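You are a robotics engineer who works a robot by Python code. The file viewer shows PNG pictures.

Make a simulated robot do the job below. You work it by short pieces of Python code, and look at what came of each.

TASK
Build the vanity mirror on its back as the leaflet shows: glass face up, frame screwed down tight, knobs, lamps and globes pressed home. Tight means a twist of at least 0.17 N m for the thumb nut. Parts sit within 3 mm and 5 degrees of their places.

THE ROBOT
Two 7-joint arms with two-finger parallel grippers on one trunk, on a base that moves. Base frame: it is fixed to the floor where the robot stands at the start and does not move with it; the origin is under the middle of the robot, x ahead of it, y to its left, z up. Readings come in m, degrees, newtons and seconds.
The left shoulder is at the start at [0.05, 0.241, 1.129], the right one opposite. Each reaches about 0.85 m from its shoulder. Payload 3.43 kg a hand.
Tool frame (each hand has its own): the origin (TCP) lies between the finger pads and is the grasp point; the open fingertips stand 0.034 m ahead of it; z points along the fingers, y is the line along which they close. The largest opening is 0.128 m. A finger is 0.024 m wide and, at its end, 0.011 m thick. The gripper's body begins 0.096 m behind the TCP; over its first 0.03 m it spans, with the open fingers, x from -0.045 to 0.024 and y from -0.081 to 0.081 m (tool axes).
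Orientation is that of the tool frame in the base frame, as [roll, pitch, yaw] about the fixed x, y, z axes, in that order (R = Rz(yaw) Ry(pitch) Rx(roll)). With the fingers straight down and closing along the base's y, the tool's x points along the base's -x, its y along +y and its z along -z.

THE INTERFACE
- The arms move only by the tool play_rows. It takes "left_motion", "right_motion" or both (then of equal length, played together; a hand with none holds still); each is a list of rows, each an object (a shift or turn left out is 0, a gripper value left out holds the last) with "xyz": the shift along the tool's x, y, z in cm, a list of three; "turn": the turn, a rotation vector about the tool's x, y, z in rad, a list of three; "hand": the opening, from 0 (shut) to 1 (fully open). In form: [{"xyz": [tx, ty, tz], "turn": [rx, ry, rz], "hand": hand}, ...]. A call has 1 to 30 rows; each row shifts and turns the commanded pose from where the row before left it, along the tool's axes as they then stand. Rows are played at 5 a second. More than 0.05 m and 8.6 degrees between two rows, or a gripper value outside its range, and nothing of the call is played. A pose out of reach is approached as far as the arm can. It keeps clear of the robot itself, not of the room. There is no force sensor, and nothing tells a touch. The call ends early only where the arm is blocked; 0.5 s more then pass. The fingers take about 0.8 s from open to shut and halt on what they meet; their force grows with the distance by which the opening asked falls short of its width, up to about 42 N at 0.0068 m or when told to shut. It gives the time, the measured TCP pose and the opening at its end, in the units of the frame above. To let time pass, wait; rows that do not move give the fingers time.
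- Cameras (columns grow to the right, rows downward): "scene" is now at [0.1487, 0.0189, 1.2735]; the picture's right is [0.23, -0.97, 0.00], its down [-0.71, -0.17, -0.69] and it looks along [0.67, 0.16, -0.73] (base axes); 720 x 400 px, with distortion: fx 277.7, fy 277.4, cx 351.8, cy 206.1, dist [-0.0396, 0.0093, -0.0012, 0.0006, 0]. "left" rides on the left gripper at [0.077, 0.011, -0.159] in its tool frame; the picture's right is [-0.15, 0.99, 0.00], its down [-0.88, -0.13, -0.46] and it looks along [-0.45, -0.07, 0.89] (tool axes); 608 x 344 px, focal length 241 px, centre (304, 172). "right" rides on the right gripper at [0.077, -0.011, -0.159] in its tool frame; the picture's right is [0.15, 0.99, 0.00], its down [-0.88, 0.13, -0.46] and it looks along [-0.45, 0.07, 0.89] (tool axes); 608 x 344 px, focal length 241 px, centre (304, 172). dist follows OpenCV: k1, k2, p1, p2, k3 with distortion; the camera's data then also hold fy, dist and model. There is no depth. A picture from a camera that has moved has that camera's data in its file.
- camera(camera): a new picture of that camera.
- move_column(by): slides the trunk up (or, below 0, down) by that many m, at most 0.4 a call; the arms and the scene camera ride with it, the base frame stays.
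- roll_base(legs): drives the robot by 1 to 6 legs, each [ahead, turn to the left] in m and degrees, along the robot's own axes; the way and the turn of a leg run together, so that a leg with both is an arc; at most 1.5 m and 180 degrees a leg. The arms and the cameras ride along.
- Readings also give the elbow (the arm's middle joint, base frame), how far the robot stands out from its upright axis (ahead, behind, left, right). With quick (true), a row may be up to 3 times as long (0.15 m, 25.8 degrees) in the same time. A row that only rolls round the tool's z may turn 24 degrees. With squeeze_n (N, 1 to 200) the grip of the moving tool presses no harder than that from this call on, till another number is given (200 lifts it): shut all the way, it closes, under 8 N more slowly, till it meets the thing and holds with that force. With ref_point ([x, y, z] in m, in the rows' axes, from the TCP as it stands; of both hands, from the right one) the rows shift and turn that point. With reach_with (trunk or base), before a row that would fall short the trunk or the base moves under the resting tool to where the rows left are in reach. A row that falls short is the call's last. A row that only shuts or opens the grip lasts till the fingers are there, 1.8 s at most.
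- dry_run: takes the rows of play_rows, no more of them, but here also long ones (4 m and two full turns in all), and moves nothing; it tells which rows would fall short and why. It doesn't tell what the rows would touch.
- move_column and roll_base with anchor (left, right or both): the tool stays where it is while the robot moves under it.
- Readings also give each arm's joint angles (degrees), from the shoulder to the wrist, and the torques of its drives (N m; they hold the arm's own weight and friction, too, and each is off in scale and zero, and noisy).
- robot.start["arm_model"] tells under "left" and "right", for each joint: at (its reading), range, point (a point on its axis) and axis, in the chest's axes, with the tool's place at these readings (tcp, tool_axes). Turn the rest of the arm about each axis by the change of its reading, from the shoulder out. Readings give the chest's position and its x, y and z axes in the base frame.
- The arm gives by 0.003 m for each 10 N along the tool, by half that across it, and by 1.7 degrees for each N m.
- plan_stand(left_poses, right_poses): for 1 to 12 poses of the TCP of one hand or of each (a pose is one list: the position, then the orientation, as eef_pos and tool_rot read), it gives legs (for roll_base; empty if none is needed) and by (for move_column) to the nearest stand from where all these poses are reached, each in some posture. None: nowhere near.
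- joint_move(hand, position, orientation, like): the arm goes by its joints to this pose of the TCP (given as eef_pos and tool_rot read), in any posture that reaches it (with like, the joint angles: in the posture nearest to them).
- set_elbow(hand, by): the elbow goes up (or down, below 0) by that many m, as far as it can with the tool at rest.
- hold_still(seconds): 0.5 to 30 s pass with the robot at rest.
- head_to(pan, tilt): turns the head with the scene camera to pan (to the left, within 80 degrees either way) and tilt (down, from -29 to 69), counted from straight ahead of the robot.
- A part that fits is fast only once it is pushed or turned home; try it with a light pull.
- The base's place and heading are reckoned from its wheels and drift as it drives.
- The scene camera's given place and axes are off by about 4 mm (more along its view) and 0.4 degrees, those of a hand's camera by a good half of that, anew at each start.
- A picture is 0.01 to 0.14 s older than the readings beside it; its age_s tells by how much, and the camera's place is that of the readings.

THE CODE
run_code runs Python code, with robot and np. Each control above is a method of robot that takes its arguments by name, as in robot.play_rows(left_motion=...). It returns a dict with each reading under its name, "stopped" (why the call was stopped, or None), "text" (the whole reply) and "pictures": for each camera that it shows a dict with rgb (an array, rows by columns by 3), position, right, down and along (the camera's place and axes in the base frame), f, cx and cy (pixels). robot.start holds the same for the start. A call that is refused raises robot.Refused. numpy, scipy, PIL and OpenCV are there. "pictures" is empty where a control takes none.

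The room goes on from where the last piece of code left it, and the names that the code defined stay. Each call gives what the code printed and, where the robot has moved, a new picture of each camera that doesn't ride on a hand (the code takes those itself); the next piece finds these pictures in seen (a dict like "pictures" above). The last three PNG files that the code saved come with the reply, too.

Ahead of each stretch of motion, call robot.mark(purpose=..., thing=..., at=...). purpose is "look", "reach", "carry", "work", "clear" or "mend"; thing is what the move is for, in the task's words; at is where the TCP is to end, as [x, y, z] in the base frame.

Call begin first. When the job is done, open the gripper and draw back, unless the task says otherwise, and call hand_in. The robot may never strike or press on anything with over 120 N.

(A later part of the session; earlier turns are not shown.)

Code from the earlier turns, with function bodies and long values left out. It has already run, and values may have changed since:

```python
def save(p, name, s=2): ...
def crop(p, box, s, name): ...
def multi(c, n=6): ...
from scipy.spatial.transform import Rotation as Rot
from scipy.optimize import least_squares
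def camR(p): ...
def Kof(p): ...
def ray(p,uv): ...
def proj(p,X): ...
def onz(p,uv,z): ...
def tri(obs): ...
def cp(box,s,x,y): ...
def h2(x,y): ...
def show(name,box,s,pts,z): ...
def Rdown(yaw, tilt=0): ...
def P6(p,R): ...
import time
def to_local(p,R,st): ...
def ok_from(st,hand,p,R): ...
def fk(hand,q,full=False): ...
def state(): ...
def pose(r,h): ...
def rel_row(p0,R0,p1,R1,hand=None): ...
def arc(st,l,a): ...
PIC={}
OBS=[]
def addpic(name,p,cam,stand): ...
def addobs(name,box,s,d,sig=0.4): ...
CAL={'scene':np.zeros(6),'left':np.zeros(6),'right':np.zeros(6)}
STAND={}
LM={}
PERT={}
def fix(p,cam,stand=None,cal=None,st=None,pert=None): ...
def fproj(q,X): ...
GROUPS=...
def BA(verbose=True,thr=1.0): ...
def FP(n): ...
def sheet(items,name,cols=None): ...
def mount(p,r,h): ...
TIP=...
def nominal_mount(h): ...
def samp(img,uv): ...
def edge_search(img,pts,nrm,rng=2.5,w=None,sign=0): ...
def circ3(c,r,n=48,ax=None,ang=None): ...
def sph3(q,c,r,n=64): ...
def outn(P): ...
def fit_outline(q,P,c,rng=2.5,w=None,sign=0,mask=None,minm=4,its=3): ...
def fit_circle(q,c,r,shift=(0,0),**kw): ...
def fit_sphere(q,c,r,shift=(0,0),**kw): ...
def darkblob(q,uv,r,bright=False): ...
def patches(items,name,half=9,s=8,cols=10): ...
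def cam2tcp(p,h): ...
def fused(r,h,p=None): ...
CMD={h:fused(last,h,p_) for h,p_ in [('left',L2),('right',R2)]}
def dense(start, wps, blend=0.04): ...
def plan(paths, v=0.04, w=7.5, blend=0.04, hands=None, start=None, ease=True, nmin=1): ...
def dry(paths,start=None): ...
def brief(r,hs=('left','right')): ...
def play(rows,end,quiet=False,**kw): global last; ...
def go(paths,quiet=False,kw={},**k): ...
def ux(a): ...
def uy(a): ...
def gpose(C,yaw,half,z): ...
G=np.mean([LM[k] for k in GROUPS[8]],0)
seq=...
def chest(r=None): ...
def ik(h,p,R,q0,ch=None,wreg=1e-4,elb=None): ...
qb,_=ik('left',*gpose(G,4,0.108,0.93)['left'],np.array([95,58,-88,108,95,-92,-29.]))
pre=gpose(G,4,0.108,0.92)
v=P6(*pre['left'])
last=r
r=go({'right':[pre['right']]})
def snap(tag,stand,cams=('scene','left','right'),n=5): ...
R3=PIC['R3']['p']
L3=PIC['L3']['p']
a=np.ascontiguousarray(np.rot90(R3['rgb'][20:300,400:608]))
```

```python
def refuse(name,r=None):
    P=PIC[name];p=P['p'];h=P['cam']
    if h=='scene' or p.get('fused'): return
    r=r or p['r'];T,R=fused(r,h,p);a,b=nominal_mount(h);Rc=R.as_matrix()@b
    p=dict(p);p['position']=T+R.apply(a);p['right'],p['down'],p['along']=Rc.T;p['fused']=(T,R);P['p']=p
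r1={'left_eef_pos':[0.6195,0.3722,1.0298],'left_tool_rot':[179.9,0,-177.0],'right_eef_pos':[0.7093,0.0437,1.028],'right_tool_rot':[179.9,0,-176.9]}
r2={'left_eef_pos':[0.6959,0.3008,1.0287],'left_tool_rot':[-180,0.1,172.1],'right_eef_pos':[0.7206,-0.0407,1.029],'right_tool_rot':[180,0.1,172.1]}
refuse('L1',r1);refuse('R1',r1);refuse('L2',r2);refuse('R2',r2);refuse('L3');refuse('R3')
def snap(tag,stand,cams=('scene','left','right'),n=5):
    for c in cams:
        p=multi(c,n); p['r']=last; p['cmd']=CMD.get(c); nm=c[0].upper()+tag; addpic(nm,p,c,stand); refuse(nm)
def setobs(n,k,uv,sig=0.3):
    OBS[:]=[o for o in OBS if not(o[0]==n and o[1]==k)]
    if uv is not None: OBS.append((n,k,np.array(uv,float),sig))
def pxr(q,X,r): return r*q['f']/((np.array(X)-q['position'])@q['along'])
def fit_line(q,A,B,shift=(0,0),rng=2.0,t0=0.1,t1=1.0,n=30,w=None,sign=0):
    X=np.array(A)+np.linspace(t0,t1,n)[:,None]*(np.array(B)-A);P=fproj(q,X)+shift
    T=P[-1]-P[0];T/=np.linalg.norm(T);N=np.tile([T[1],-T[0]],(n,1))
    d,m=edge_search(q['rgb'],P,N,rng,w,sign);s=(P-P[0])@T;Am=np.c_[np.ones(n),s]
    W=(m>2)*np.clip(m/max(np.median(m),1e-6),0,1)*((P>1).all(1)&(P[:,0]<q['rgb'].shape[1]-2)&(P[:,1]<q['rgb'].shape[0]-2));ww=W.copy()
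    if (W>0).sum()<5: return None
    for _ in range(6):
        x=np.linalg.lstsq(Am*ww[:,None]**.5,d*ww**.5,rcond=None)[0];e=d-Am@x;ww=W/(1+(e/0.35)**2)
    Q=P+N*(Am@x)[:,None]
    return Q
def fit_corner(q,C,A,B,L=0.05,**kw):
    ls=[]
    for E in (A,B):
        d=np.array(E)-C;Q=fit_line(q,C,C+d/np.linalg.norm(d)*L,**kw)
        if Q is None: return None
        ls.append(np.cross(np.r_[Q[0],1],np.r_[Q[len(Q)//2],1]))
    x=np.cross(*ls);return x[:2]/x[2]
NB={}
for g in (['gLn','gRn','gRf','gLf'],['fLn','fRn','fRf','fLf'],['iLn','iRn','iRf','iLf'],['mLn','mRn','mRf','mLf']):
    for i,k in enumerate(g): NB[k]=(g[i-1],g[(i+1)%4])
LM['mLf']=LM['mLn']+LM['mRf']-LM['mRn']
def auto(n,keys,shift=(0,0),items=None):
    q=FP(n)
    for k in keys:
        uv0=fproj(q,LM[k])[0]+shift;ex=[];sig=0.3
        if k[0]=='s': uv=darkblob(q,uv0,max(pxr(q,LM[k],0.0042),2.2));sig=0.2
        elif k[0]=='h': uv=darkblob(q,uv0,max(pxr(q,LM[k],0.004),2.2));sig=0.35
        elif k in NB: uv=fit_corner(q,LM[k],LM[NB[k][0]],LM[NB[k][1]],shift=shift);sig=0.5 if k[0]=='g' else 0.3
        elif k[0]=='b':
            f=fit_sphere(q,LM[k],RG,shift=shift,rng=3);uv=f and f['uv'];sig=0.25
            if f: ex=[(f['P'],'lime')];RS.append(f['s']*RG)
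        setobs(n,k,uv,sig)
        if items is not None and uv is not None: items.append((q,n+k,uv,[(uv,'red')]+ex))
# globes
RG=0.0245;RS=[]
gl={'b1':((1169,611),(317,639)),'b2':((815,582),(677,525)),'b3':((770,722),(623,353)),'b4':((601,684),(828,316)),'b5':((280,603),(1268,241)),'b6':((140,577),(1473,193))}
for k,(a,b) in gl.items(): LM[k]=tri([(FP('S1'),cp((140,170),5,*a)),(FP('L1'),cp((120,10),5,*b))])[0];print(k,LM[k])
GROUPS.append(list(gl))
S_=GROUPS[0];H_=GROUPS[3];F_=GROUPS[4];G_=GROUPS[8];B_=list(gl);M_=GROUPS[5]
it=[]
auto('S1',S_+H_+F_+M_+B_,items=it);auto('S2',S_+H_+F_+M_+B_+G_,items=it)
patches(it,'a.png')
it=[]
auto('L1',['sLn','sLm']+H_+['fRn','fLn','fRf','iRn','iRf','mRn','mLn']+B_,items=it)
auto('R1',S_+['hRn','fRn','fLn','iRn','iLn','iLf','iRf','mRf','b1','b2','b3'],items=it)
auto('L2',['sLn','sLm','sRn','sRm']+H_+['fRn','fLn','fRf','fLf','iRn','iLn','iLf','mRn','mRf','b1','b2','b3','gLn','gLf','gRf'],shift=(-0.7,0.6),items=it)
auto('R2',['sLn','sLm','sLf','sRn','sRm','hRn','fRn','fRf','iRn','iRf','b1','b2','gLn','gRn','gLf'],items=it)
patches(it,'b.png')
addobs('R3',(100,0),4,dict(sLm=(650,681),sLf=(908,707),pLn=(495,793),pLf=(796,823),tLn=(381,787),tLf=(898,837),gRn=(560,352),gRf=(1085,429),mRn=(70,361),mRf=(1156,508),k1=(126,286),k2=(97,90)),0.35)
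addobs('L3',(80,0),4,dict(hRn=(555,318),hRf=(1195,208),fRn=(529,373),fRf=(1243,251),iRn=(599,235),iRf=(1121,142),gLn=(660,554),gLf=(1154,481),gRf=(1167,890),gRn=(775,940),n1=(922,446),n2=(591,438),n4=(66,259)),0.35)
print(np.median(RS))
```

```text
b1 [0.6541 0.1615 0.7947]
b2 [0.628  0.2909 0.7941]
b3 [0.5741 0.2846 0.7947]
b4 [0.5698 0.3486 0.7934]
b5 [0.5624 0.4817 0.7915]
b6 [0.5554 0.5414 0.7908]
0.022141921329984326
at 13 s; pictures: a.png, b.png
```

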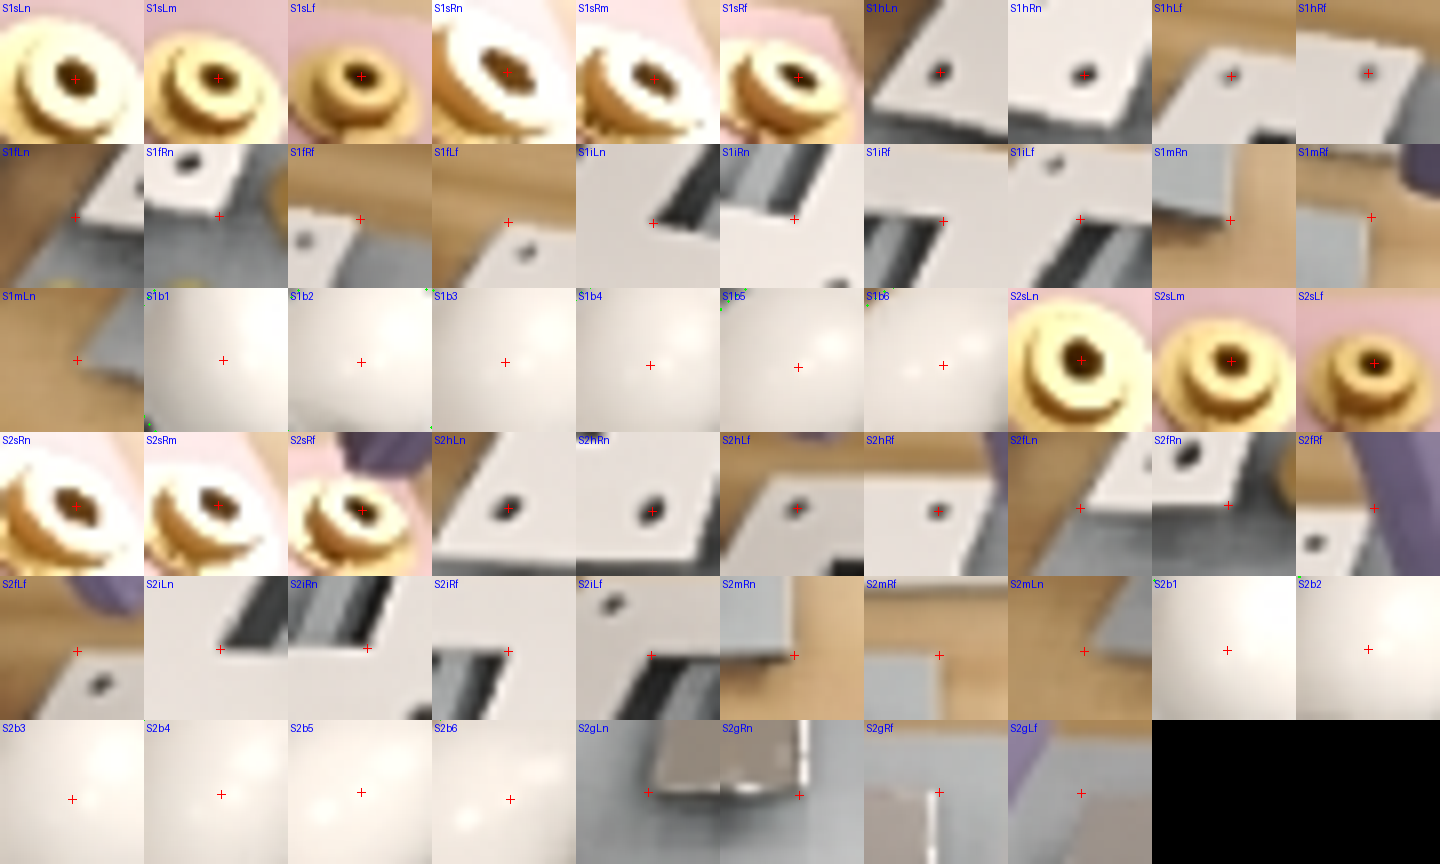

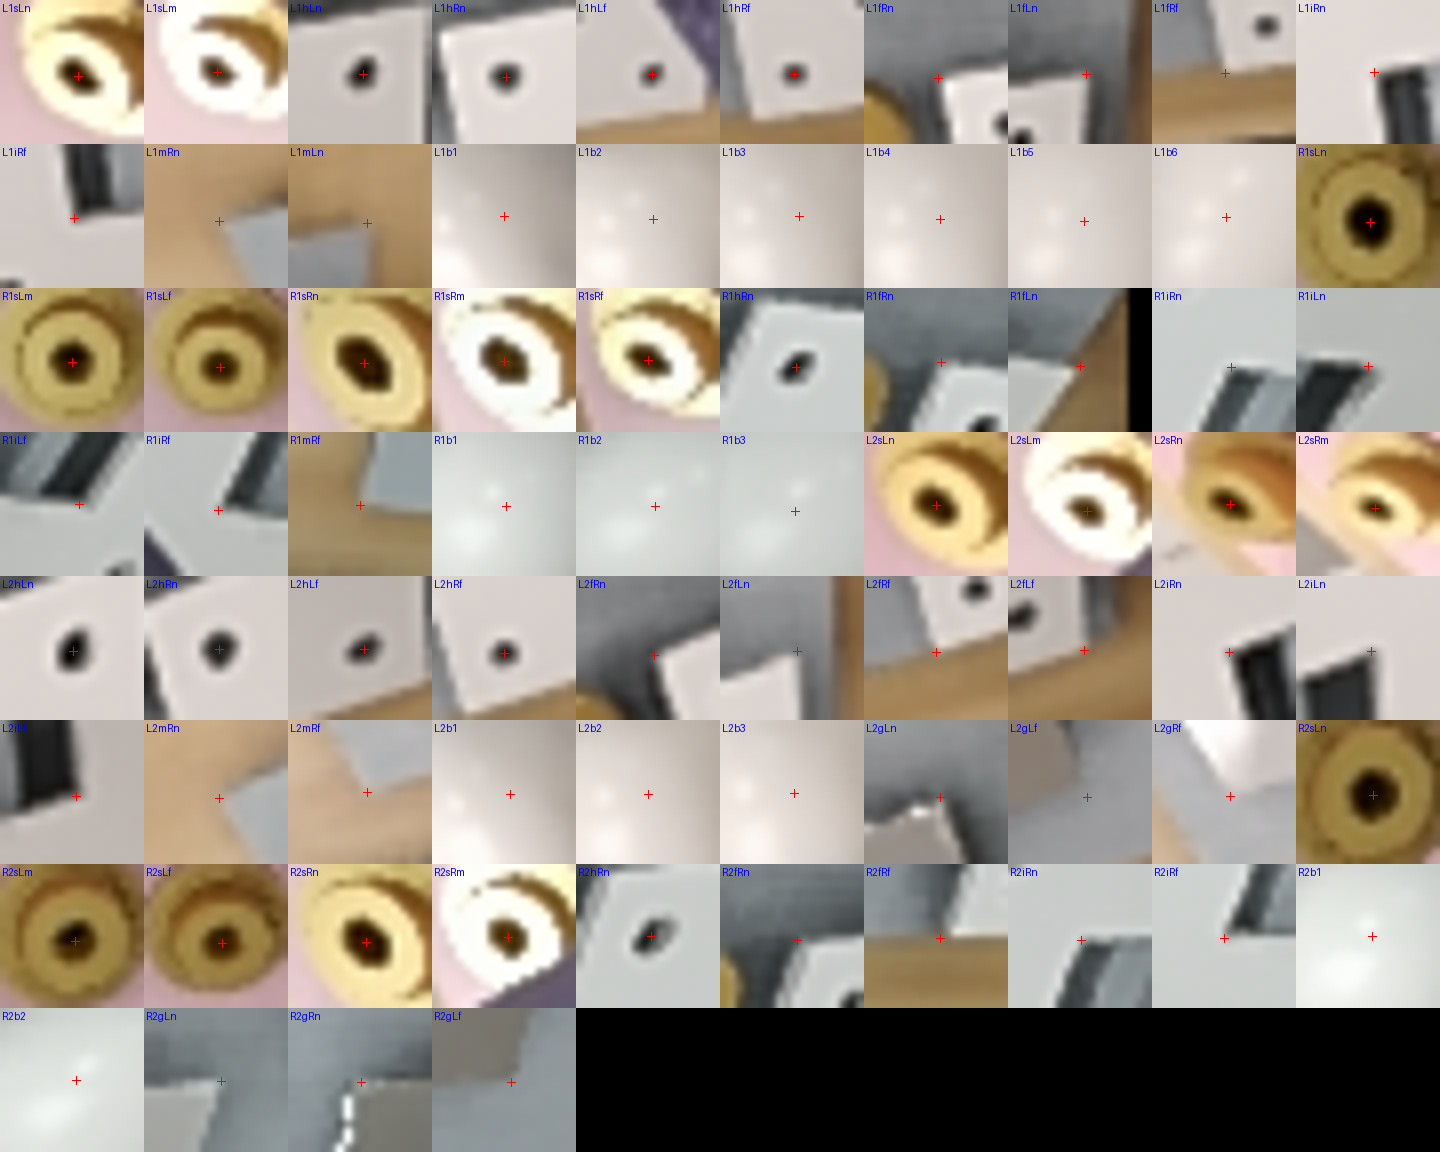

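```python
RG=0.0222;RS=[]
for n,ks in [('S1',B_),('S2',B_),('L1',B_),('R1',['b1','b2','b3']),('L2',['b1','b2','b3'])]: auto(n,ks)
auto('L3',['b1','b2','b3','b4','hRn','hRf','fRn','fRf','iRn','iRf']);auto('R3',['b1','sLm','sLf'])
auto('S3',S_+['hLn','hRn','hLf','fLn','fRn','iLn','iRn','mRn','mRf','mLn']+B_)
print(np.round(RS,4))
REF=2
TOBS=[]  # (hand, (sx,sy), opening, uv)
for h,op in [('left',0.1279),('right',0.1282)]:
    for k,uv in TIP[h].items(): TOBS.append((h,k,op,uv))
def toolcam(h,cal=None):
    a,b=nominal_mount(h);q=dict(f=240.6,cx=304.,cy=172.,position=a,right=b[:,0],down=b[:,1],along=b[:,2])
    return fix(q,h,None,cal)
GEO=np.array([0.012,0.034,0.0,0.0,0.0])  # half width, tip z, pad offset, x offset, principal point shift
def BA(verbose=True,thr=1.0,use=None):
    global GEO
    from collections import Counter
    ob_=[o for o in OBS if use is None or o[0] in use]
    cnt=Counter(o[1] for o in ob_); ing=set(sum(GROUPS,[]))
    names=[k for k in cnt if cnt[k]>=2 or k in ing]
    for k in names:
        if k not in LM:
            ob=[(FP(o[0]),o[2]) for o in ob_ if o[1]==k]
            LM[k]=tri(ob)[0] if len(ob)>1 else onz(ob[0][0],ob[0][1],0.78)
    cams=list(CAL); pcs=[n for n in PIC if any(o[0]==n for o in ob_)]; sts=sorted(set(PIC[n]['stand'] for n in pcs)-{REF})
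    ix={k:i for i,k in enumerate(names)}
    by={n:[o for o in ob_ if o[0]==n and o[1] in ix] for n in pcs}
    arr={n:(np.array([ix[o[1]] for o in by[n]],int),np.array([o[2] for o in by[n]]),np.array([o[3] for o in by[n]])) for n in pcs}
    x0=np.r_[np.concatenate([CAL[c] for c in cams]),np.concatenate([PERT.get(n,np.zeros(6)) for n in pcs]),np.array([STAND.get(s,np.zeros(3)) for s in sts]).ravel(),np.array([LM[k] for k in names]).ravel(),GEO]
    a=18;b=a+6*len(pcs);c_=b+3*len(sts)
    def un(x): return dict(zip(cams,x[:a].reshape(-1,6))),dict(zip(pcs,x[a:b].reshape(-1,6))),dict(zip(sts,x[b:c_].reshape(-1,3))),x[c_:-5].reshape(-1,3),x[-5:]
    sc={'scene':np.r_[.003,.003,.005,[np.radians(.4)]*3],'left':np.r_[.002,.002,.003,[np.radians(.25)]*3]};sc['right']=sc['left']
    sp={'scene':np.r_[[.0008]*3,[np.radians(.1)]*3],'left':np.r_[[.0005]*3,[np.radians(.08)]*3]};sp['right']=sp['left']
    def res(x,det=False):
        cal,pe,st,X,g_=un(x);out=[];D={}
        for n in pcs:
            P=PIC[n];q=fix(P['p'],P['cam'],None,cal[P['cam']],st.get(P['stand']),pe[n])
            i,uv,sg=arr[n];e=fproj(q,X[i])-uv;D[n]=e;e=(e/sg[:,None]).ravel();out.append(np.sign(e)*np.sqrt(2*2*(np.sqrt(1+e*e/2)-1)));out.append(pe[n]/sp[P['cam']])
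        for c in cams: out.append(cal[c]/sc[c])
        for s in sts: out.append(st[s]/[.01,.01,.02])
        for g in GROUPS:
            z=np.array([X[ix[k],2] for k in g if k in ix])
            if len(z)>1: out.append((z-z.mean())/0.0002)
        for h in ('left','right'):
            T=[t for t in TOBS if t[0]==h];q=toolcam(h,cal[h])
            e=fproj(q,[[g_[3]+t[1][0]*g_[0],t[1][1]*(t[2]/2+g_[2]),g_[1]] for t in T])-[t[3] for t in T];D[h]=e;out.append(e.ravel()/0.4)
        out.append((g_-[0.012,0.034,0,0,0])/[.0004,.0007,.001,.001,1e-3])
        return D if det else np.concatenate(out)
    sol=least_squares(res,x0,x_scale=1e-3,method='lm',ftol=1e-6,xtol=1e-7)
    cal,pe,st,X,GEO=un(sol.x);CAL.update(cal);PERT.update(pe);STAND.update(st);STAND.pop(REF,None)
    for k in names: LM[k]=X[ix[k]]
    cov=np.linalg.pinv(sol.jac.T@sol.jac);sd=np.sqrt(np.diag(cov))
    D=res(sol.x,True)
    if verbose:
        for j,c in enumerate(cams): print(c,(cal[c][:3]*1e3).round(2),np.degrees(cal[c][3:]).round(2),'sd',(sd[6*j:6*j+3]*1e3).round(1))
        print('geo',GEO*1e3,'tips',D['left'].round(1).tolist(),D['right'].round(1).tolist())
        for s in sts: print('stand',s,(st[s][:2]*1e3).round(2),np.degrees(st[s][2]).round(3))
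        for n in pcs: print(n,'rms',np.sqrt((D[n]**2).mean()).round(2),(pe[n][:3]*1e3).round(1),np.degrees(pe[n][3:]).round(2),[(o[1],e.round(1).tolist()) for o,e in zip(by[n],D[n]) if np.abs(e).max()>thr])
    return {k:sd[c_+3*i:c_+3*i+3] for k,i in ix.items()}
t=time.time();sd=BA();print(time.time()-t)
for g in GROUPS:
    for k in g: print(k,LM[k],(sd[k]*1e3).round(1))
```

```text
[0.0221 0.0222 0.0222 0.0222 0.0222 0.0221 0.022  0.0221 0.0222 0.0222 0.0222 0.0222 0.0221 0.0222 0.0221 0.0223 0.0223 0.0223 0.022  0.022  0.022
 0.022  0.0221 0.022  0.0223 0.0224 0.0223 0.0224 0.0195 0.0221 0.0221 0.0222 0.0222 0.0222 0.0222]
scene [-2.26  1.74  6.32] [ 0.06 -0.52  0.16] sd [0.9 1.2 1.4]
left [ 2.24 -1.24  1.41] [-0.06  0.16  0.19] sd [0.4 0.7 1.4]
right [2.62 3.17 0.23] [-0.21  0.12 -0.02] sd [0.4 0.8 1.4]
geo [11.7361 33.8139  0.9731 -0.134   0.    ] tips [[0.3, -0.2], [-0.0, 0.1], [0.0, 0.2], [-0.1, 0.0]] [[0.1, -0.0], [-0.3, 0.0], [-0.2, -0.3], [0.4, 0.1]]
stand 1 [ 0.84 -0.78] -0.061
S1 rms 0.21 [-0.1  0.2 -0.1] [-0.02 -0.05 -0.01] []
L1 rms 0.26 [-0.2  0.   0.2] [-0.02 -0.05  0.03] []
R1 rms 0.23 [0.2 0.  0. ] [ 0.01  0.   -0.02] []
S2 rms 0.22 [ 0.  -0.   0.2] [0.01 0.01 0.01] []
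L2 rms 0.33 [ 0.   0.1 -0.3] [-0.   -0.06  0.02] [('gLf', [-0.5, -1.5])]
R2 rms 0.3 [ 0.   0.2 -0.3] [0.02 0.03 0.03] [('gRn', [-1.1, 0.1])]
S3 rms 0.14 [-0.1  0.   0.1] [0.01 0.01 0.01] []
L3 rms 0.63 [-0.1 -0.3 -0.2] [ 0.03  0.08 -0.05] [('fRn', [-0.4, -1.9]), ('iRn', [-0.7, -2.0]), ('iRf', [-0.2, -1.7])]
R3 rms 1.12 [-0.1  0.2  0.5] [-0.07 -0.03  0.01] [('b1', [0.3, -5.6])]
2.775590181350708
sLn [0.6684 0.0193 0.7911] [0.5 0.5 1.4]
sLm [0.7549 0.0275 0.7911] [0.5 0.5 1.4]
sLf [0.8416 0.0358 0.7911] [0.5 0.5 1.4]
sRn [ 0.6961 -0.2715  0.791 ] [0.7 0.9 1.4]
sRm [ 0.7828 -0.2633  0.7911] [0.8 0.9 1.4]
sRf [ 0.8696 -0.255   0.7911] [0.8 1.  1.4]
pFL [ 0.6786 -0.0663  0.7823] [0.7 0.8 1.6]
pFR [ 0.6901 -0.1854  0.7823] [0.8 1.  1.6]
pLn [ 0.7055 -0.0333  0.7823] [0.6 0.7 1.5]
pLf [ 0.8148 -0.023   0.7823] [0.7 0.7 1.5]
pRn [ 0.7228 -0.2126  0.7823] [0.9 1.  1.6]
pRf [ 0.832  -0.2019  0.7823] [1.  1.  1.6]
pBL [ 0.8478 -0.0498  0.7823] [1.  0.8 1.6]
pBR [ 0.8599 -0.1694  0.7823] [1.5 1.2 1.6]
tLn [ 0.6692 -0.0308  0.794 ] [0.6 0.7 1.6]
tLf [ 0.8504 -0.0138  0.794 ] [0.7 0.7 1.6]
tRn [ 0.6873 -0.2218  0.794 ] [0.9 1.  1.6]
tRf [ 0.8703 -0.2055  0.794 ] [1.5 1.3 1.6]
hLn [0.6717 0.5564 0.7809] [0.7 1.  1.4]
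hRn [0.6858 0.3654 0.7809] [0.6 0.6 1.4]
hLf [0.8529 0.5702 0.7809] [0.9 1.1 1.4]
hRf [0.8672 0.3793 0.7809] [0.7 0.7 1.4]
fLn [0.6573 0.569  0.781 ] [0.7 1.  1.4]
fRn [0.6739 0.3499 0.7809] [0.6 0.6 1.4]
fRf [0.8816 0.3654 0.781 ] [0.6 0.7 1.4]
fLf [0.8647 0.5845 0.781 ] [0.9 1.1 1.4]
iLn [0.6927 0.537  0.7809] [0.7 1.  1.4]
iRn [0.7035 0.3861 0.781 ] [0.6 0.7 1.4]
iRf [0.846  0.3967 0.7811] [0.6 0.7 1.4]
iLf [0.8349 0.5478 0.7809] [0.8 1.  1.4]
mRn [0.561  0.0863 0.7658] [0.6 0.6 1.4]
mRf [0.9098 0.1124 0.7658] [0.7 0.6 1.4]
mLn [0.5237 0.5748 0.7658] [0.9 1.1 1.5]
n1 [0.7878 0.3199 0.7788] [0.6 0.7 1.4]
n2 [0.6871 0.3305 0.7788] [0.6 0.6 1.4]
n3 [0.6449 0.2277 0.7789] [0.6 0.7 1.4]
n4 [0.5536 0.3918 0.7789] [0.8 0.7 1.4]
k1 [0.5907 0.116  0.7834] [0.6 0.6 1.4]
k2 [0.5873 0.164  0.7834] [0.6 0.6 1.4]
gLn [0.7008 0.2926 0.7806] [0.6 0.6 1.4]
gRn [0.7132 0.1236 0.7807] [0.5 0.5 1.4]
gRf [0.8734 0.1349 0.7806] [0.6 0.6 1.4]
gLf [0.8598 0.3041 0.7807] [0.6 0.7 1.4]
railL [0.698  0.2515 0.7765] [0.9 0.8 1.8]
railR [0.705  0.162  0.7765] [0.9 0.8 1.8]
b1 [0.6585 0.1646 0.7933] [0.5 0.5 1.4]
b2 [0.6323 0.294  0.7933] [0.5 0.5 1.4]
b3 [0.5785 0.2874 0.7933] [0.6 0.6 1.4]
b4 [0.5736 0.3511 0.7933] [0.6 0.6 1.4]
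b5 [0.5664 0.4836 0.7933] [0.7 0.8 1.4]
b6 [0.5595 0.5426 0.7933] [0.8 0.9 1.4]
at 13 s; pictures: none, as the robot has not moved
```

```python
auto('L3',['b1','b2','b3','b4','hRn','hRf','fRn','fRf','iRn','iRf']);auto('R3',['b1','sLm','sLf']);setobs('L2','gLf',None)
sd=BA()
def rectfit(ks):
    X=np.array([LM[k] for k in ks]) # Ln,Rn,Rf,Lf
    ex=(X[3]+X[2]-X[0]-X[1])/2;ey=(X[0]+X[3]-X[1]-X[2])/2
    yaw=np.degrees((np.arctan2(ex[1],ex[0])+np.arctan2(-ey[0],ey[1]))/2)
    return X.mean(0),yaw,np.linalg.norm(ex),np.linalg.norm(ey)
print('glass',rectfit(G_));print('sock',rectfit(['sLn','sRn','sRf','sLf']));print('studs',rectfit(['tLn','tRn','tRf','tLf']));print('holes',rectfit(['hLn','hRn','hRf','hLf']))
print('pins',rectfit(['pLn','pRn','pRf','pLf']),rectfit(['pFL','pFR','pBR','pBL']))
G,gy,gl_,gw=rectfit(G_)
print(LM['n1'],(LM['n1']-G)@ux(gy),(LM['n1']-G)@uy(gy))
s=gpose(G,gy,gw/2+0.012+0.007,G[2]+0.034+0.012)
robot.mark(purpose='reach',thing='glass',at=s['left'][0].tolist())
r=go({h:[s[h]] for h in s},v=0.025,hands={h:(0.06/0.128,0,0.8) for h in s})
snap('4',2)
save(PIC['L4']['p'],'b.png',2);save(PIC['R4']['p'],'c.png',2)
```

```text
scene [-2.02  1.56  6.58] [ 0.03 -0.55  0.14] sd [0.9 1.2 1.4]
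left [ 2.44 -0.95  1.76] [-0.02  0.12  0.2 ] sd [0.4 0.7 1.4]
right [2.54 3.39 0.62] [-0.18  0.13 -0.05] sd [0.4 0.7 1.4]
geo [11.7199 33.8322  0.8946 -0.3129  0.    ] tips [[0.3, -0.2], [-0.1, 0.1], [-0.0, 0.2], [-0.2, -0.0]] [[0.2, -0.0], [-0.3, -0.0], [-0.2, -0.2], [0.4, 0.2]]
stand 1 [ 0.76 -0.68] -0.034
S1 rms 0.2 [-0.   0.2 -0.2] [-0.02 -0.04  0.  ] []
L1 rms 0.21 [-0.2  0.1  0.1] [-0.02 -0.03 -0.  ] []
R1 rms 0.24 [0.2 0.  0. ] [ 0.01 -0.01 -0.  ] []
S2 rms 0.23 [-0.  -0.   0.2] [0.01 0.   0.  ] []
L2 rms 0.18 [ 0.1  0.1 -0.4] [ 0.   -0.03 -0.02] []
R2 rms 0.33 [ 0.1  0.1 -0.2] [0.01 0.03 0.02] [('fRn', [1.0, 0.2]), ('gRn', [-1.1, 0.0])]
S3 rms 0.12 [-0.1  0.   0.1] [0.01 0.01 0.  ] []
L3 rms 0.25 [ 0.1 -0.2  0.1] [0.02 0.06 0.03] []
R3 rms 0.21 [-0.2  0.2  0.4] [-0.05 -0.02 -0.03] []
glass (array([0.7867, 0.2137, 0.7805]), np.float64(4.222374489434864), np.float64(0.15978960102611758), np.float64(0.16938070804747646))
sock (array([ 0.7691, -0.1177,  0.7909]), np.float64(5.494661297996117), np.float64(0.17403415725323004), np.float64(0.2920594481846164))
studs (array([ 0.7695, -0.1178,  0.7939]), np.float64(5.510155571126197), np.float64(0.18273385699073694), np.float64(0.19223093800398622))
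holes (array([0.7693, 0.4679, 0.7805]), np.float64(4.337779903053575), np.float64(0.1818195113342004), np.float64(0.1918256589474882))
pins (array([ 0.769 , -0.1175,  0.7822]), np.float64(5.55603484978155), np.float64(0.10969044859154059), np.float64(0.17989685531314561)) (array([ 0.7693, -0.1176,  0.7822]), np.float64(5.588893016606011), np.float64(0.1701551536570457), np.float64(0.1199028711089157))
[0.7878 0.3197 0.7784] 0.008914916418684304 0.1056072430191675
t 14.0 stopped None chest z 1.1264
left [0.7794 0.3163 0.8255] err mm [ 0.3 -0.8 -1. ] deg [-0.   0.3 -0.3] open 0.0594 
   q [82.2, 58.8, -91.9, 106.3, 84.8, -81.2, -30.4] tau [10.37, 1.09, 6.42, 0.79, -0.11, 0.07, -0.01]
right [0.7958 0.1114 0.8276] err mm [1.5 1.1 1.1] deg [ 0.1  0.1 -0.1] open 0.0603 
   q [84.9, -4.2, -94.7, 63.3, -91.4, 82.1, -34.4] tau [14.89, -0.72, 5.25, 0.25, 0.08, -0.16, 0.13]
{"left joints allow a turn about the tool's z of": [140.0, -200.0], "right joints allow a turn about the tool's z of": [200.0, -130.0]}
at 14 s; pictures: scene, b.png, c.png
```

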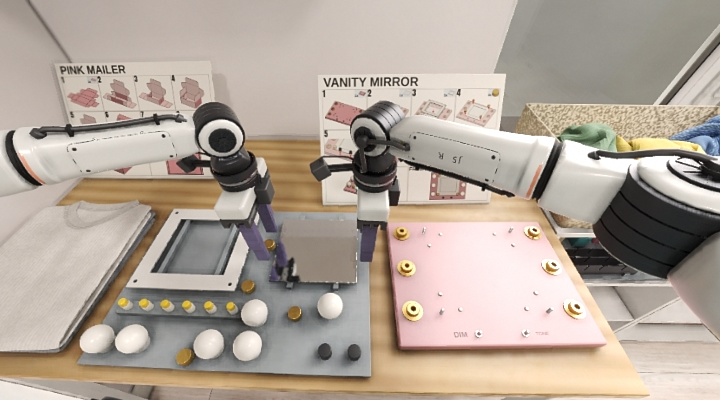

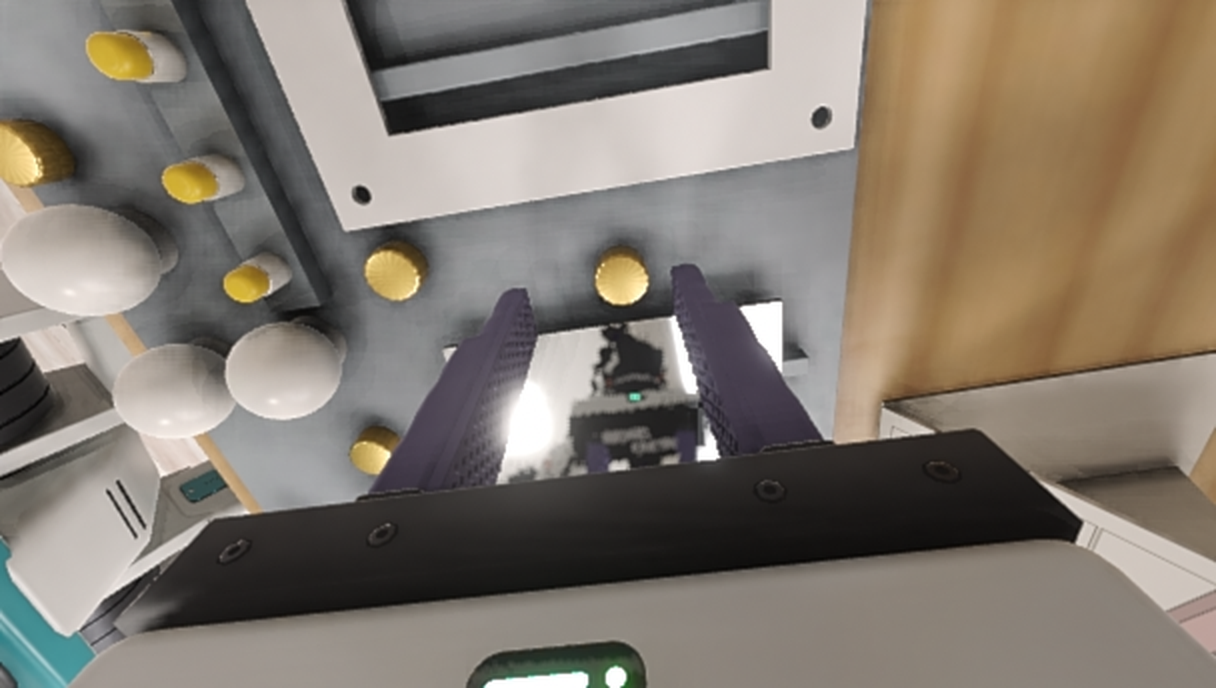

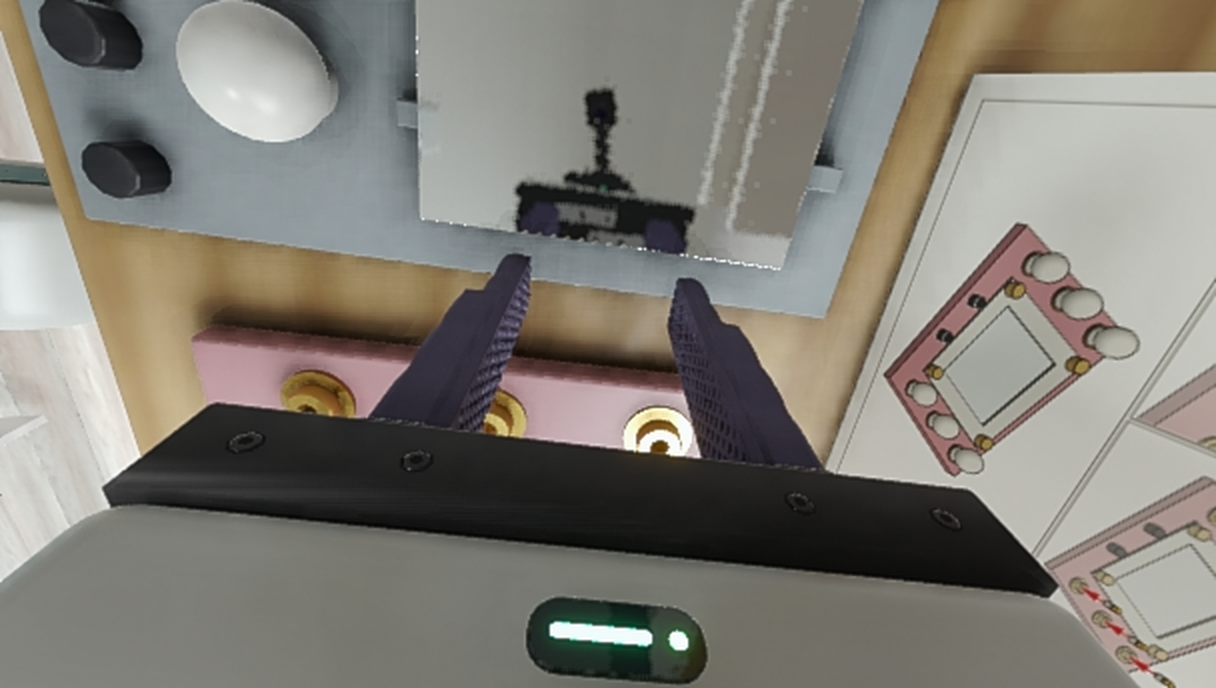

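```python
L4=PIC['L4']['p'];R4=PIC['R4']['p']
sheet([(L4,(212,125,292,205),9),(L4,(325,120,405,200),9),(R4,(200,95,280,175),9),(R4,(325,115,405,195),9)],'a.png',2)
it=[]
auto('L4',['b2','b3','hRn','hRf','fRn','fRf','iRn','iRf'],items=it);auto('R4',['b1','mRn','mRf','gRn','gRf'],items=it);auto('S4',S_+['hLn','hRn','hLf','fLn','fRn','iLn','iRn','mRn','mLn']+B_)
patches(it,'b.png')
for h in ('left','right'):
    q=toolcam(h);print(h,[(k,fproj(q,[GEO[3]+k[0]*GEO[0],k[1]*(last[h+'_opening']/2+GEO[2]),GEO[1]])[0].round(1)) for k in TIP[h]])
```

```text
left [((1, -1), array([262.5, 143.5])), ((-1, -1), array([268.5, 168.2])), ((1, 1), array([335.1, 133.1])), ((-1, 1), array([337.5, 158.8]))]
right [((1, -1), array([265.3, 127.4])), ((-1, -1), array([263.3, 153.3])), ((1, 1), array([338.7, 137.9])), ((-1, 1), array([333.1, 162.7]))]
at 14 s; pictures: a.png, b.png
```

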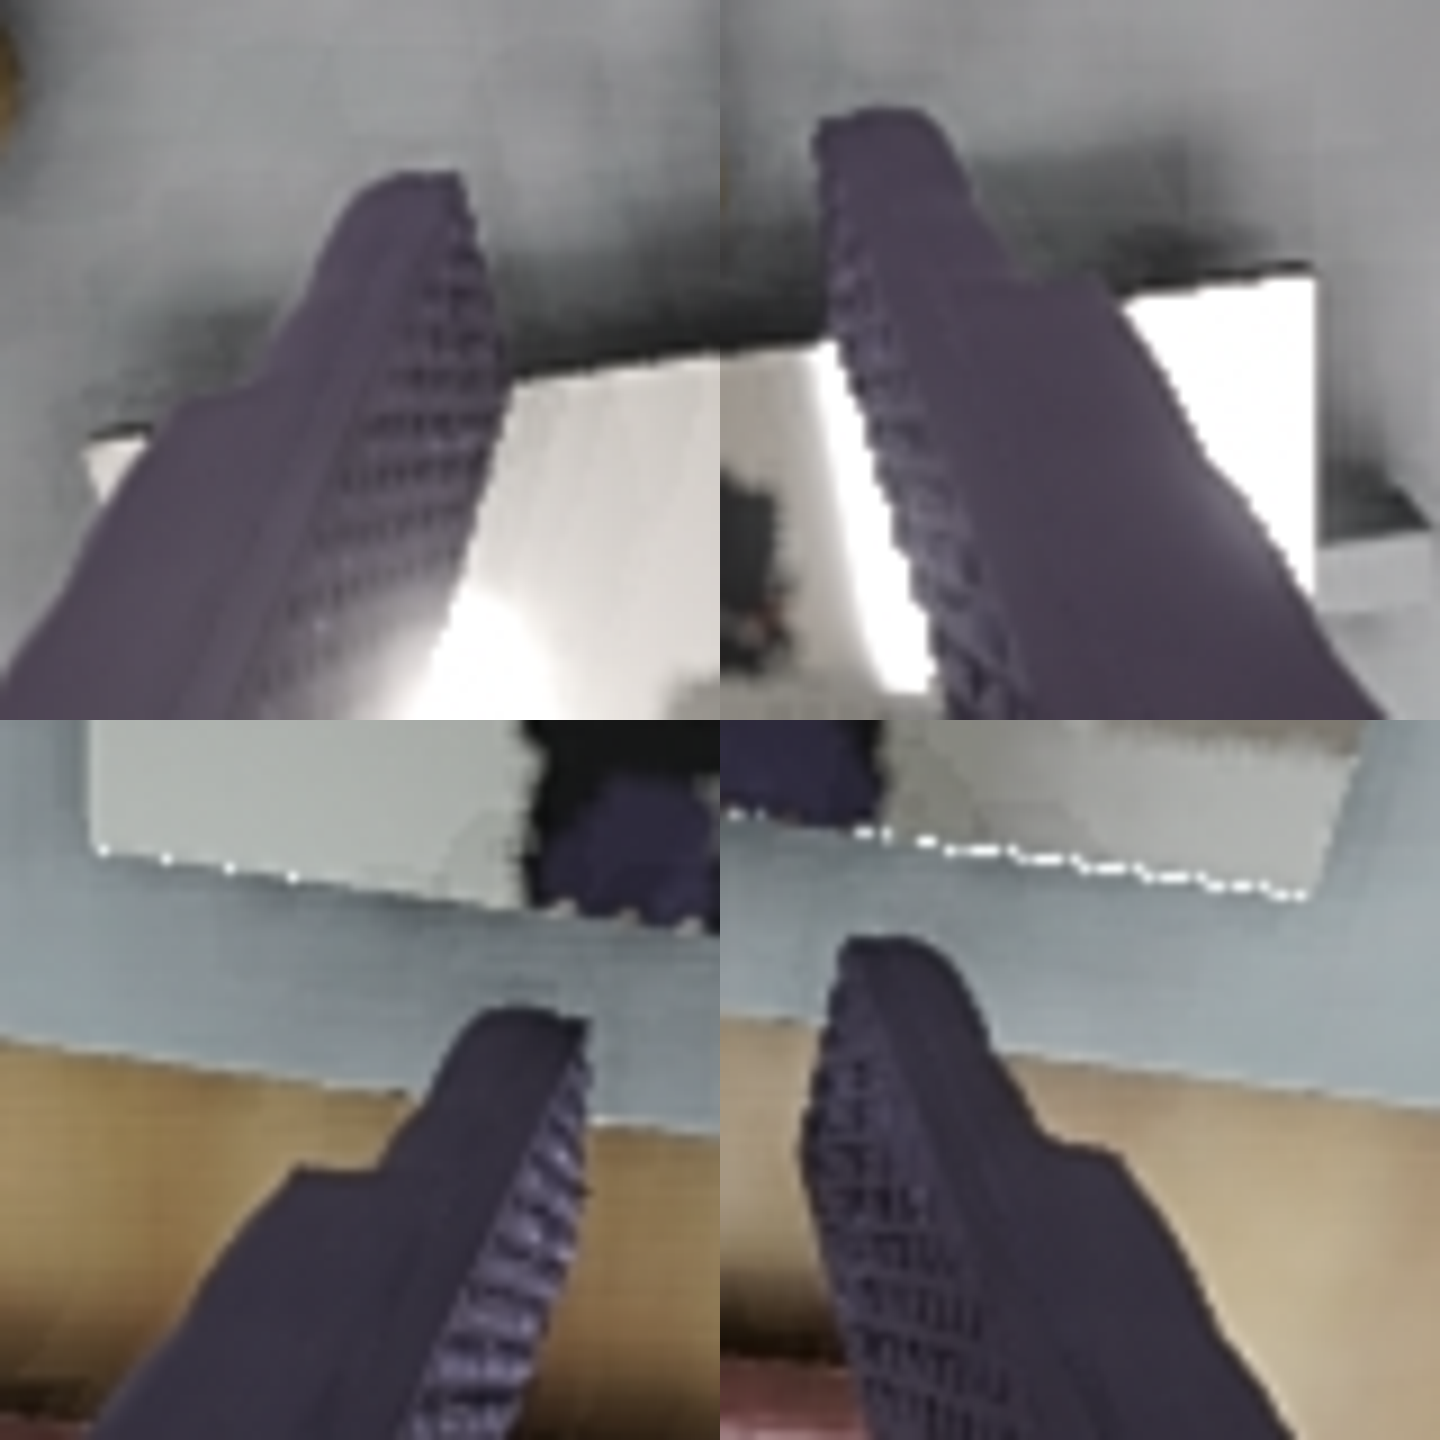

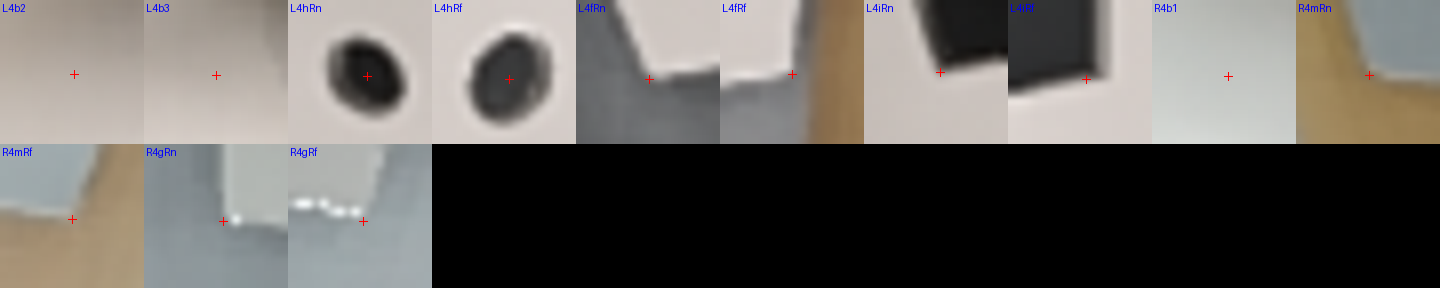

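```python
TOBS+= [('left',(1,-1),0.0598,cp((212,125),9,459,171)),('left',(1,1),0.0598,cp((325,120),9,816-720,121)),
        ('right',(1,-1),0.0601,cp((200,95),9,589,1019-720)),('right',(1,1),0.0601,cp((325,115),9,843-720,938-720)),('right',(-1,1),0.0601,cp((325,115),9,798-720,1158-720))]
setobs('L4','gLn',cp((212,125),9,82,447),0.4);setobs('L4','gLf',cp((325,120),9,1313-720,277),0.4)
setobs('R4','gRn',cp((200,95),9,90,851-720),0.4);setobs('R4','gRf',cp((325,115),9,1311-720,900-720),0.4)
setobs('L4','iRf',None)
addobs('L4',(0,0),2,dict(n1=(621,280),n2=(392,274)),0.5)
sd=BA()
G,gy,gl_,gw=rectfit(G_);print(rectfit(G_),sd['gLn'])
def tcp_of(n):
    P=PIC[n];h=P['cam'];q=FP(n);t=toolcam(h);R=camR(q)@camR(t).T
    return q['position']-R@t['position'],Rot.from_matrix(R)
for n,h in [('L4','left'),('R4','right')]:
    T,R=tcp_of(n);print(h,T,(T-CMD[h][0])*1e3,np.degrees((R*CMD[h][1].inv()).as_rotvec()))
print(rectfit(['sLn','sRn','sRf','sLf']),LM['pLn'],LM['railL'],LM['mRn'],LM['fRn'])
```

```text
scene [-1.95  1.39  6.83] [ 0.04 -0.56  0.14] sd [0.8 1.  1. ]
left [ 2.38 -0.75  1.69] [-0.01  0.14  0.21] sd [0.3 0.6 1. ]
right [2.54 3.28 0.69] [-0.19  0.16 -0.06] sd [0.3 0.7 1. ]
geo [11.6876 33.8267  0.9162 -0.4474  0.    ] tips [[0.4, -0.2], [-0.1, 0.0], [-0.0, 0.1], [-0.2, -0.1], [-0.2, 0.1], [0.2, 0.1]] [[-0.0, 0.2], [-0.5, 0.1], [-0.3, 0.1], [0.3, 0.4], [0.4, -0.1], [0.3, -0.6], [-0.3, -0.3]]
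stand 1 [ 0.79 -0.73] -0.03
S1 rms 0.19 [ 0.   0.2 -0.2] [-0.01 -0.04  0.  ] []
L1 rms 0.22 [-0.2  0.1  0.1] [-0.03 -0.04 -0.01] []
R1 rms 0.25 [ 0.3  0.1 -0. ] [ 0.   -0.01  0.01] []
S2 rms 0.24 [ 0.  -0.   0.1] [ 0.01 -0.    0.  ] []
L2 rms 0.17 [-0.   0.1 -0.5] [ 0.01 -0.03 -0.04] []
R2 rms 0.38 [ 0.2  0.2 -0.2] [0.   0.04 0.03] [('fRn', [1.2, 0.2]), ('gRn', [-1.3, 0.1])]
S3 rms 0.13 [-0.1  0.   0.1] [ 0.01  0.   -0.  ] []
L3 rms 0.22 [ 0.  -0.1  0.1] [0.01 0.05 0.01] []
R3 rms 0.2 [-0.2  0.2  0.2] [-0.05 -0.05 -0.03] []
S4 rms 0.12 [-0.1 -0.1  0.2] [-0.01  0.01  0.  ] []
L4 rms 0.17 [ 0.1 -0.2  0.1] [0.02 0.01 0.04] []
R4 rms 0.22 [-0.1  0.   0.3] [-0.    0.05 -0.01] []
(array([0.7865, 0.2137, 0.7811]), np.float64(4.282297271772621), np.float64(0.15958529336694066), np.float64(0.1693701349216556)) [0.0004 0.0005 0.0011]
left [0.7789 0.3162 0.8258] [-0.1756 -0.9606 -0.767 ] [-0.0372  0.1806 -0.3867]
right [0.7953 0.1107 0.8276] [1.0138 0.4366 1.0811] [ 0.1061  0.0162 -0.1212]
(array([ 0.769 , -0.1173,  0.7914]), np.float64(5.505714301188476), np.float64(0.1738167997835403), np.float64(0.29164523178271357)) [ 0.7056 -0.0329  0.7827] [0.6981 0.2515 0.7767] [0.5612 0.0864 0.7665] [0.6737 0.3508 0.7806]
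at 14 s; pictures: none, as the robot has not moved
```

```python
CMD['left']=tcp_of('L4');CMD['right']=tcp_of('R4')
zg=G[2]-0.0055+0.034
s1=gpose(G,gy,0.1025,zg);s2=gpose(G,gy,0.0947,zg)
robot.mark(purpose='reach',thing='glass',at=s2['left'][0].tolist())
r=go({h:[s1[h],s2[h]] for h in s1},v=[0.006,0.002],blend=0.002)
snap('5',2)
for h in CMD: print(h,(PIC[h[0].upper()+'5']['p']['fused'][0]-CMD[h][0])*1e3)
sheet([(PIC['L5']['p'],(200,100,420,240),6),(PIC['R5']['p'],(190,70,430,210),6)],'a.png',1)
```

```text
t 15.9 stopped None chest z 1.1264
left [0.7792 0.3106 0.8103] err mm [-0.3  2.5  0.7] deg [ 0.6 -0.1  0.3] open 0.0594 
   q [80.4, 57.3, -92.5, 105.5, 82.8, -79.9, -28.6] tau [11.11, -2.02, 7.19, 1.29, 0.56, 1.38, 0.19]
right [0.7923 0.1165 0.8098] err mm [-1.3 -2.7  0.2] deg [-0.5 -0.   0.1] open 0.0603 
   q [83.2, -6.0, -95.9, 61.1, -92.5, 81.0, -34.9] tau [14.71, -3.61, 6.05, 0.75, 0.83, -1.26, 0.29]
{"left joints allow a turn about the tool's z of": [140.0, -200.0], "right joints allow a turn about the tool's z of": [210.0, -130.0]}
left [-0.8092  3.0504  0.6447]
right [-0.8106 -2.5396 -0.0364]
at 16 s; pictures: scene, a.png
```

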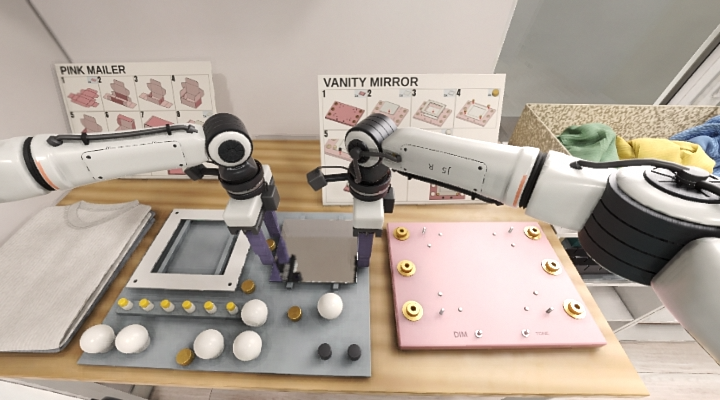

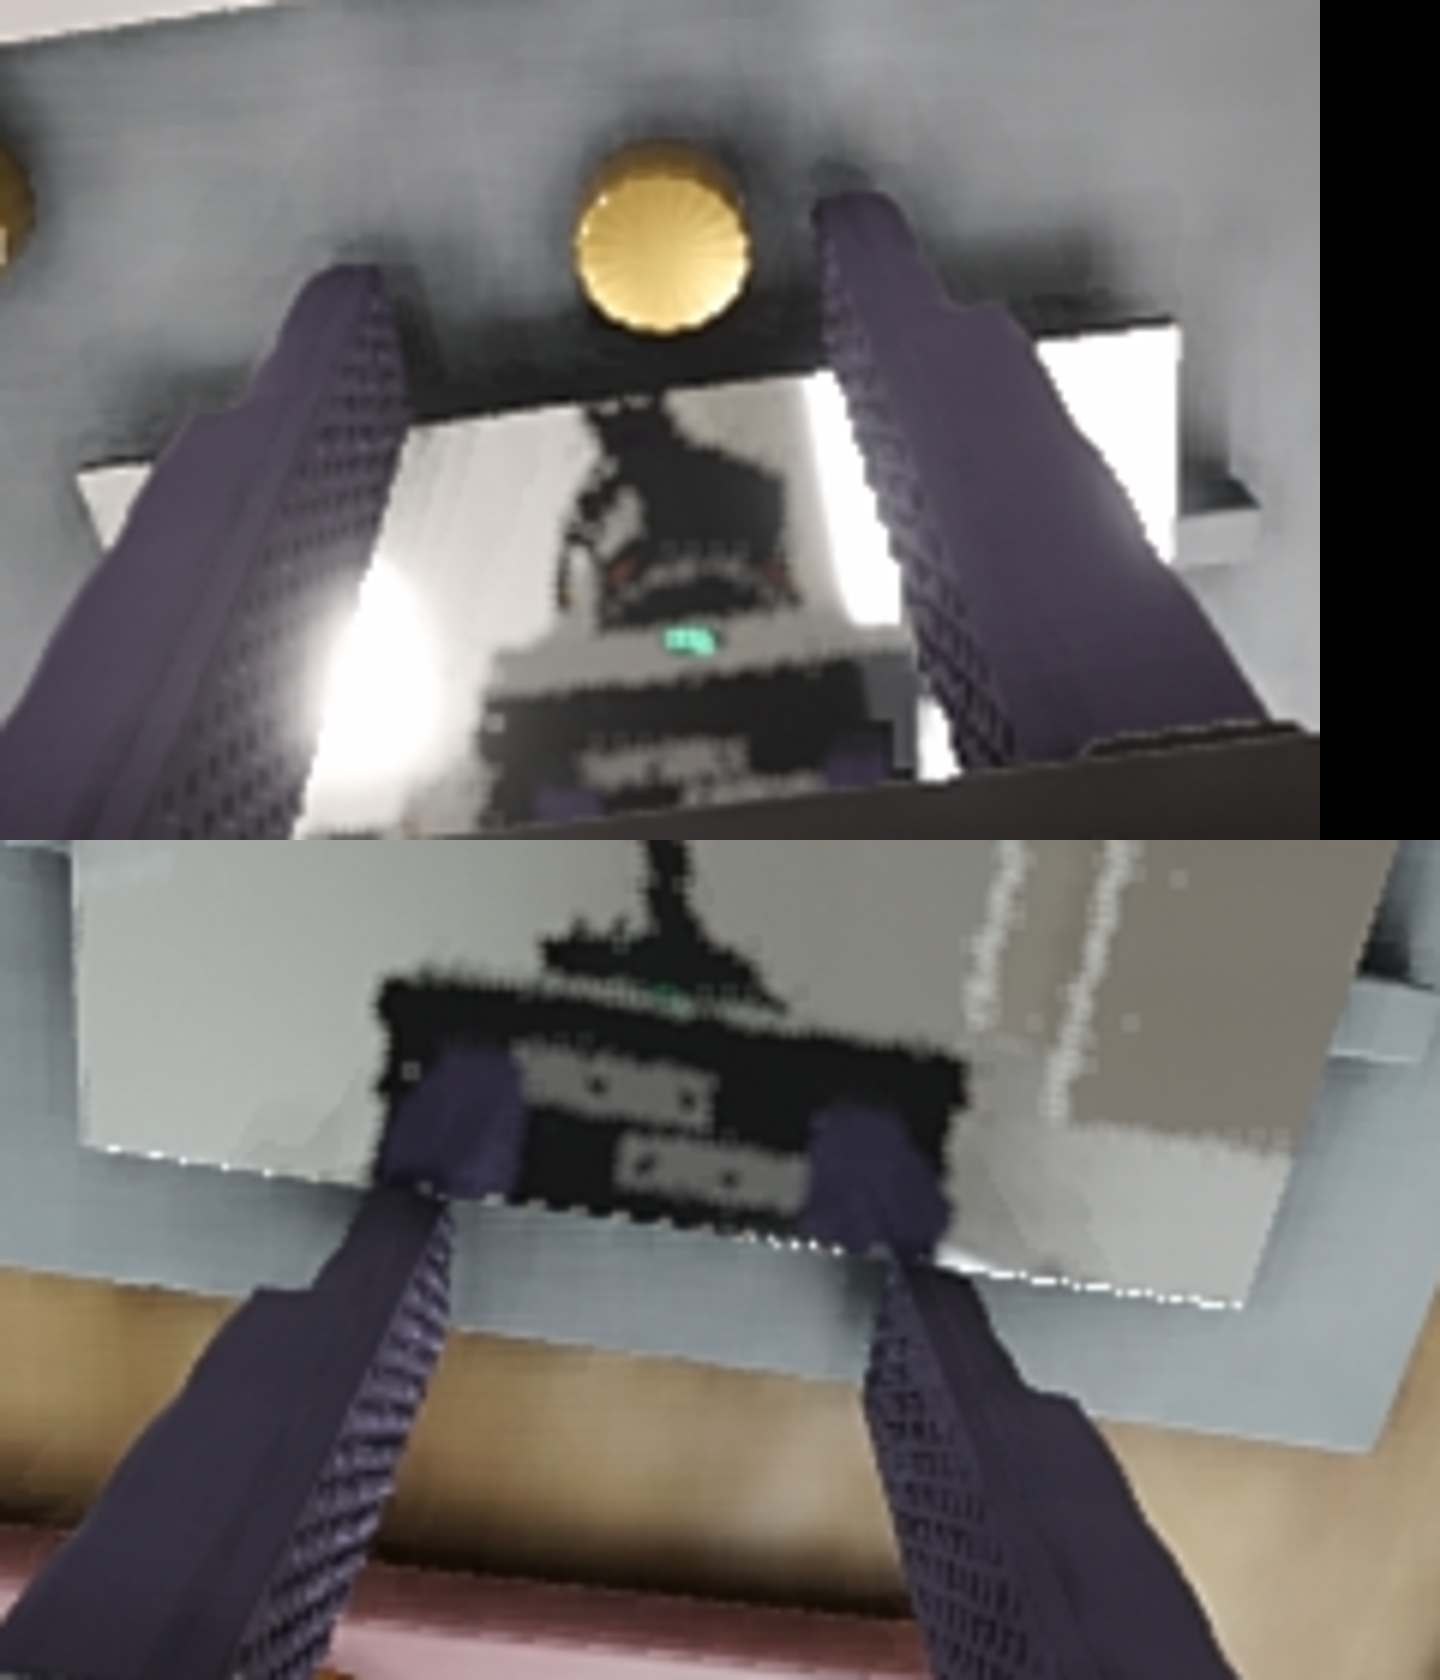

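```python
hf=0.0925
s1=gpose(G,gy,hf,zg);s2=gpose(G,gy,hf,zg+0.010)
robot.mark(purpose='carry',thing='glass',at=s2['left'][0].tolist())
r=go({h:[s1[h],s2[h]] for h in s1},v=[0.0015,0.004],blend=0.0)
snap('6',2)
sheet([(PIC['L6']['p'],(200,100,420,240),6),(PIC['R6']['p'],(190,70,430,210),6)],'a.png',1)
```

```text
t 17.4 stopped None chest z 1.1263
left [0.7807 0.3111 0.8185] err mm [ 1.1  5.2 -1.1] deg [1.  0.1 0.1] open 0.0596 
   q [81.2, 57.0, -92.0, 105.8, 83.3, -81.4, -28.3] tau [12.3, -3.37, 9.17, 2.19, 0.97, 2.2, 0.28]
right [0.7929 0.1158 0.8173] err mm [-0.5 -5.6 -2.3] deg [-1.   0.   0.1] open 0.0603 
   q [84.0, -6.1, -95.7, 61.4, -92.3, 82.1, -34.4] tau [15.14, -5.28, 7.79, 2.01, 1.75, -2.02, 0.2]
{"left joints allow a turn about the tool's z of": [140.0, -200.0], "right joints allow a turn about the tool's z of": [210.0, -130.0]}
at 17 s; pictures: scene, a.png
```

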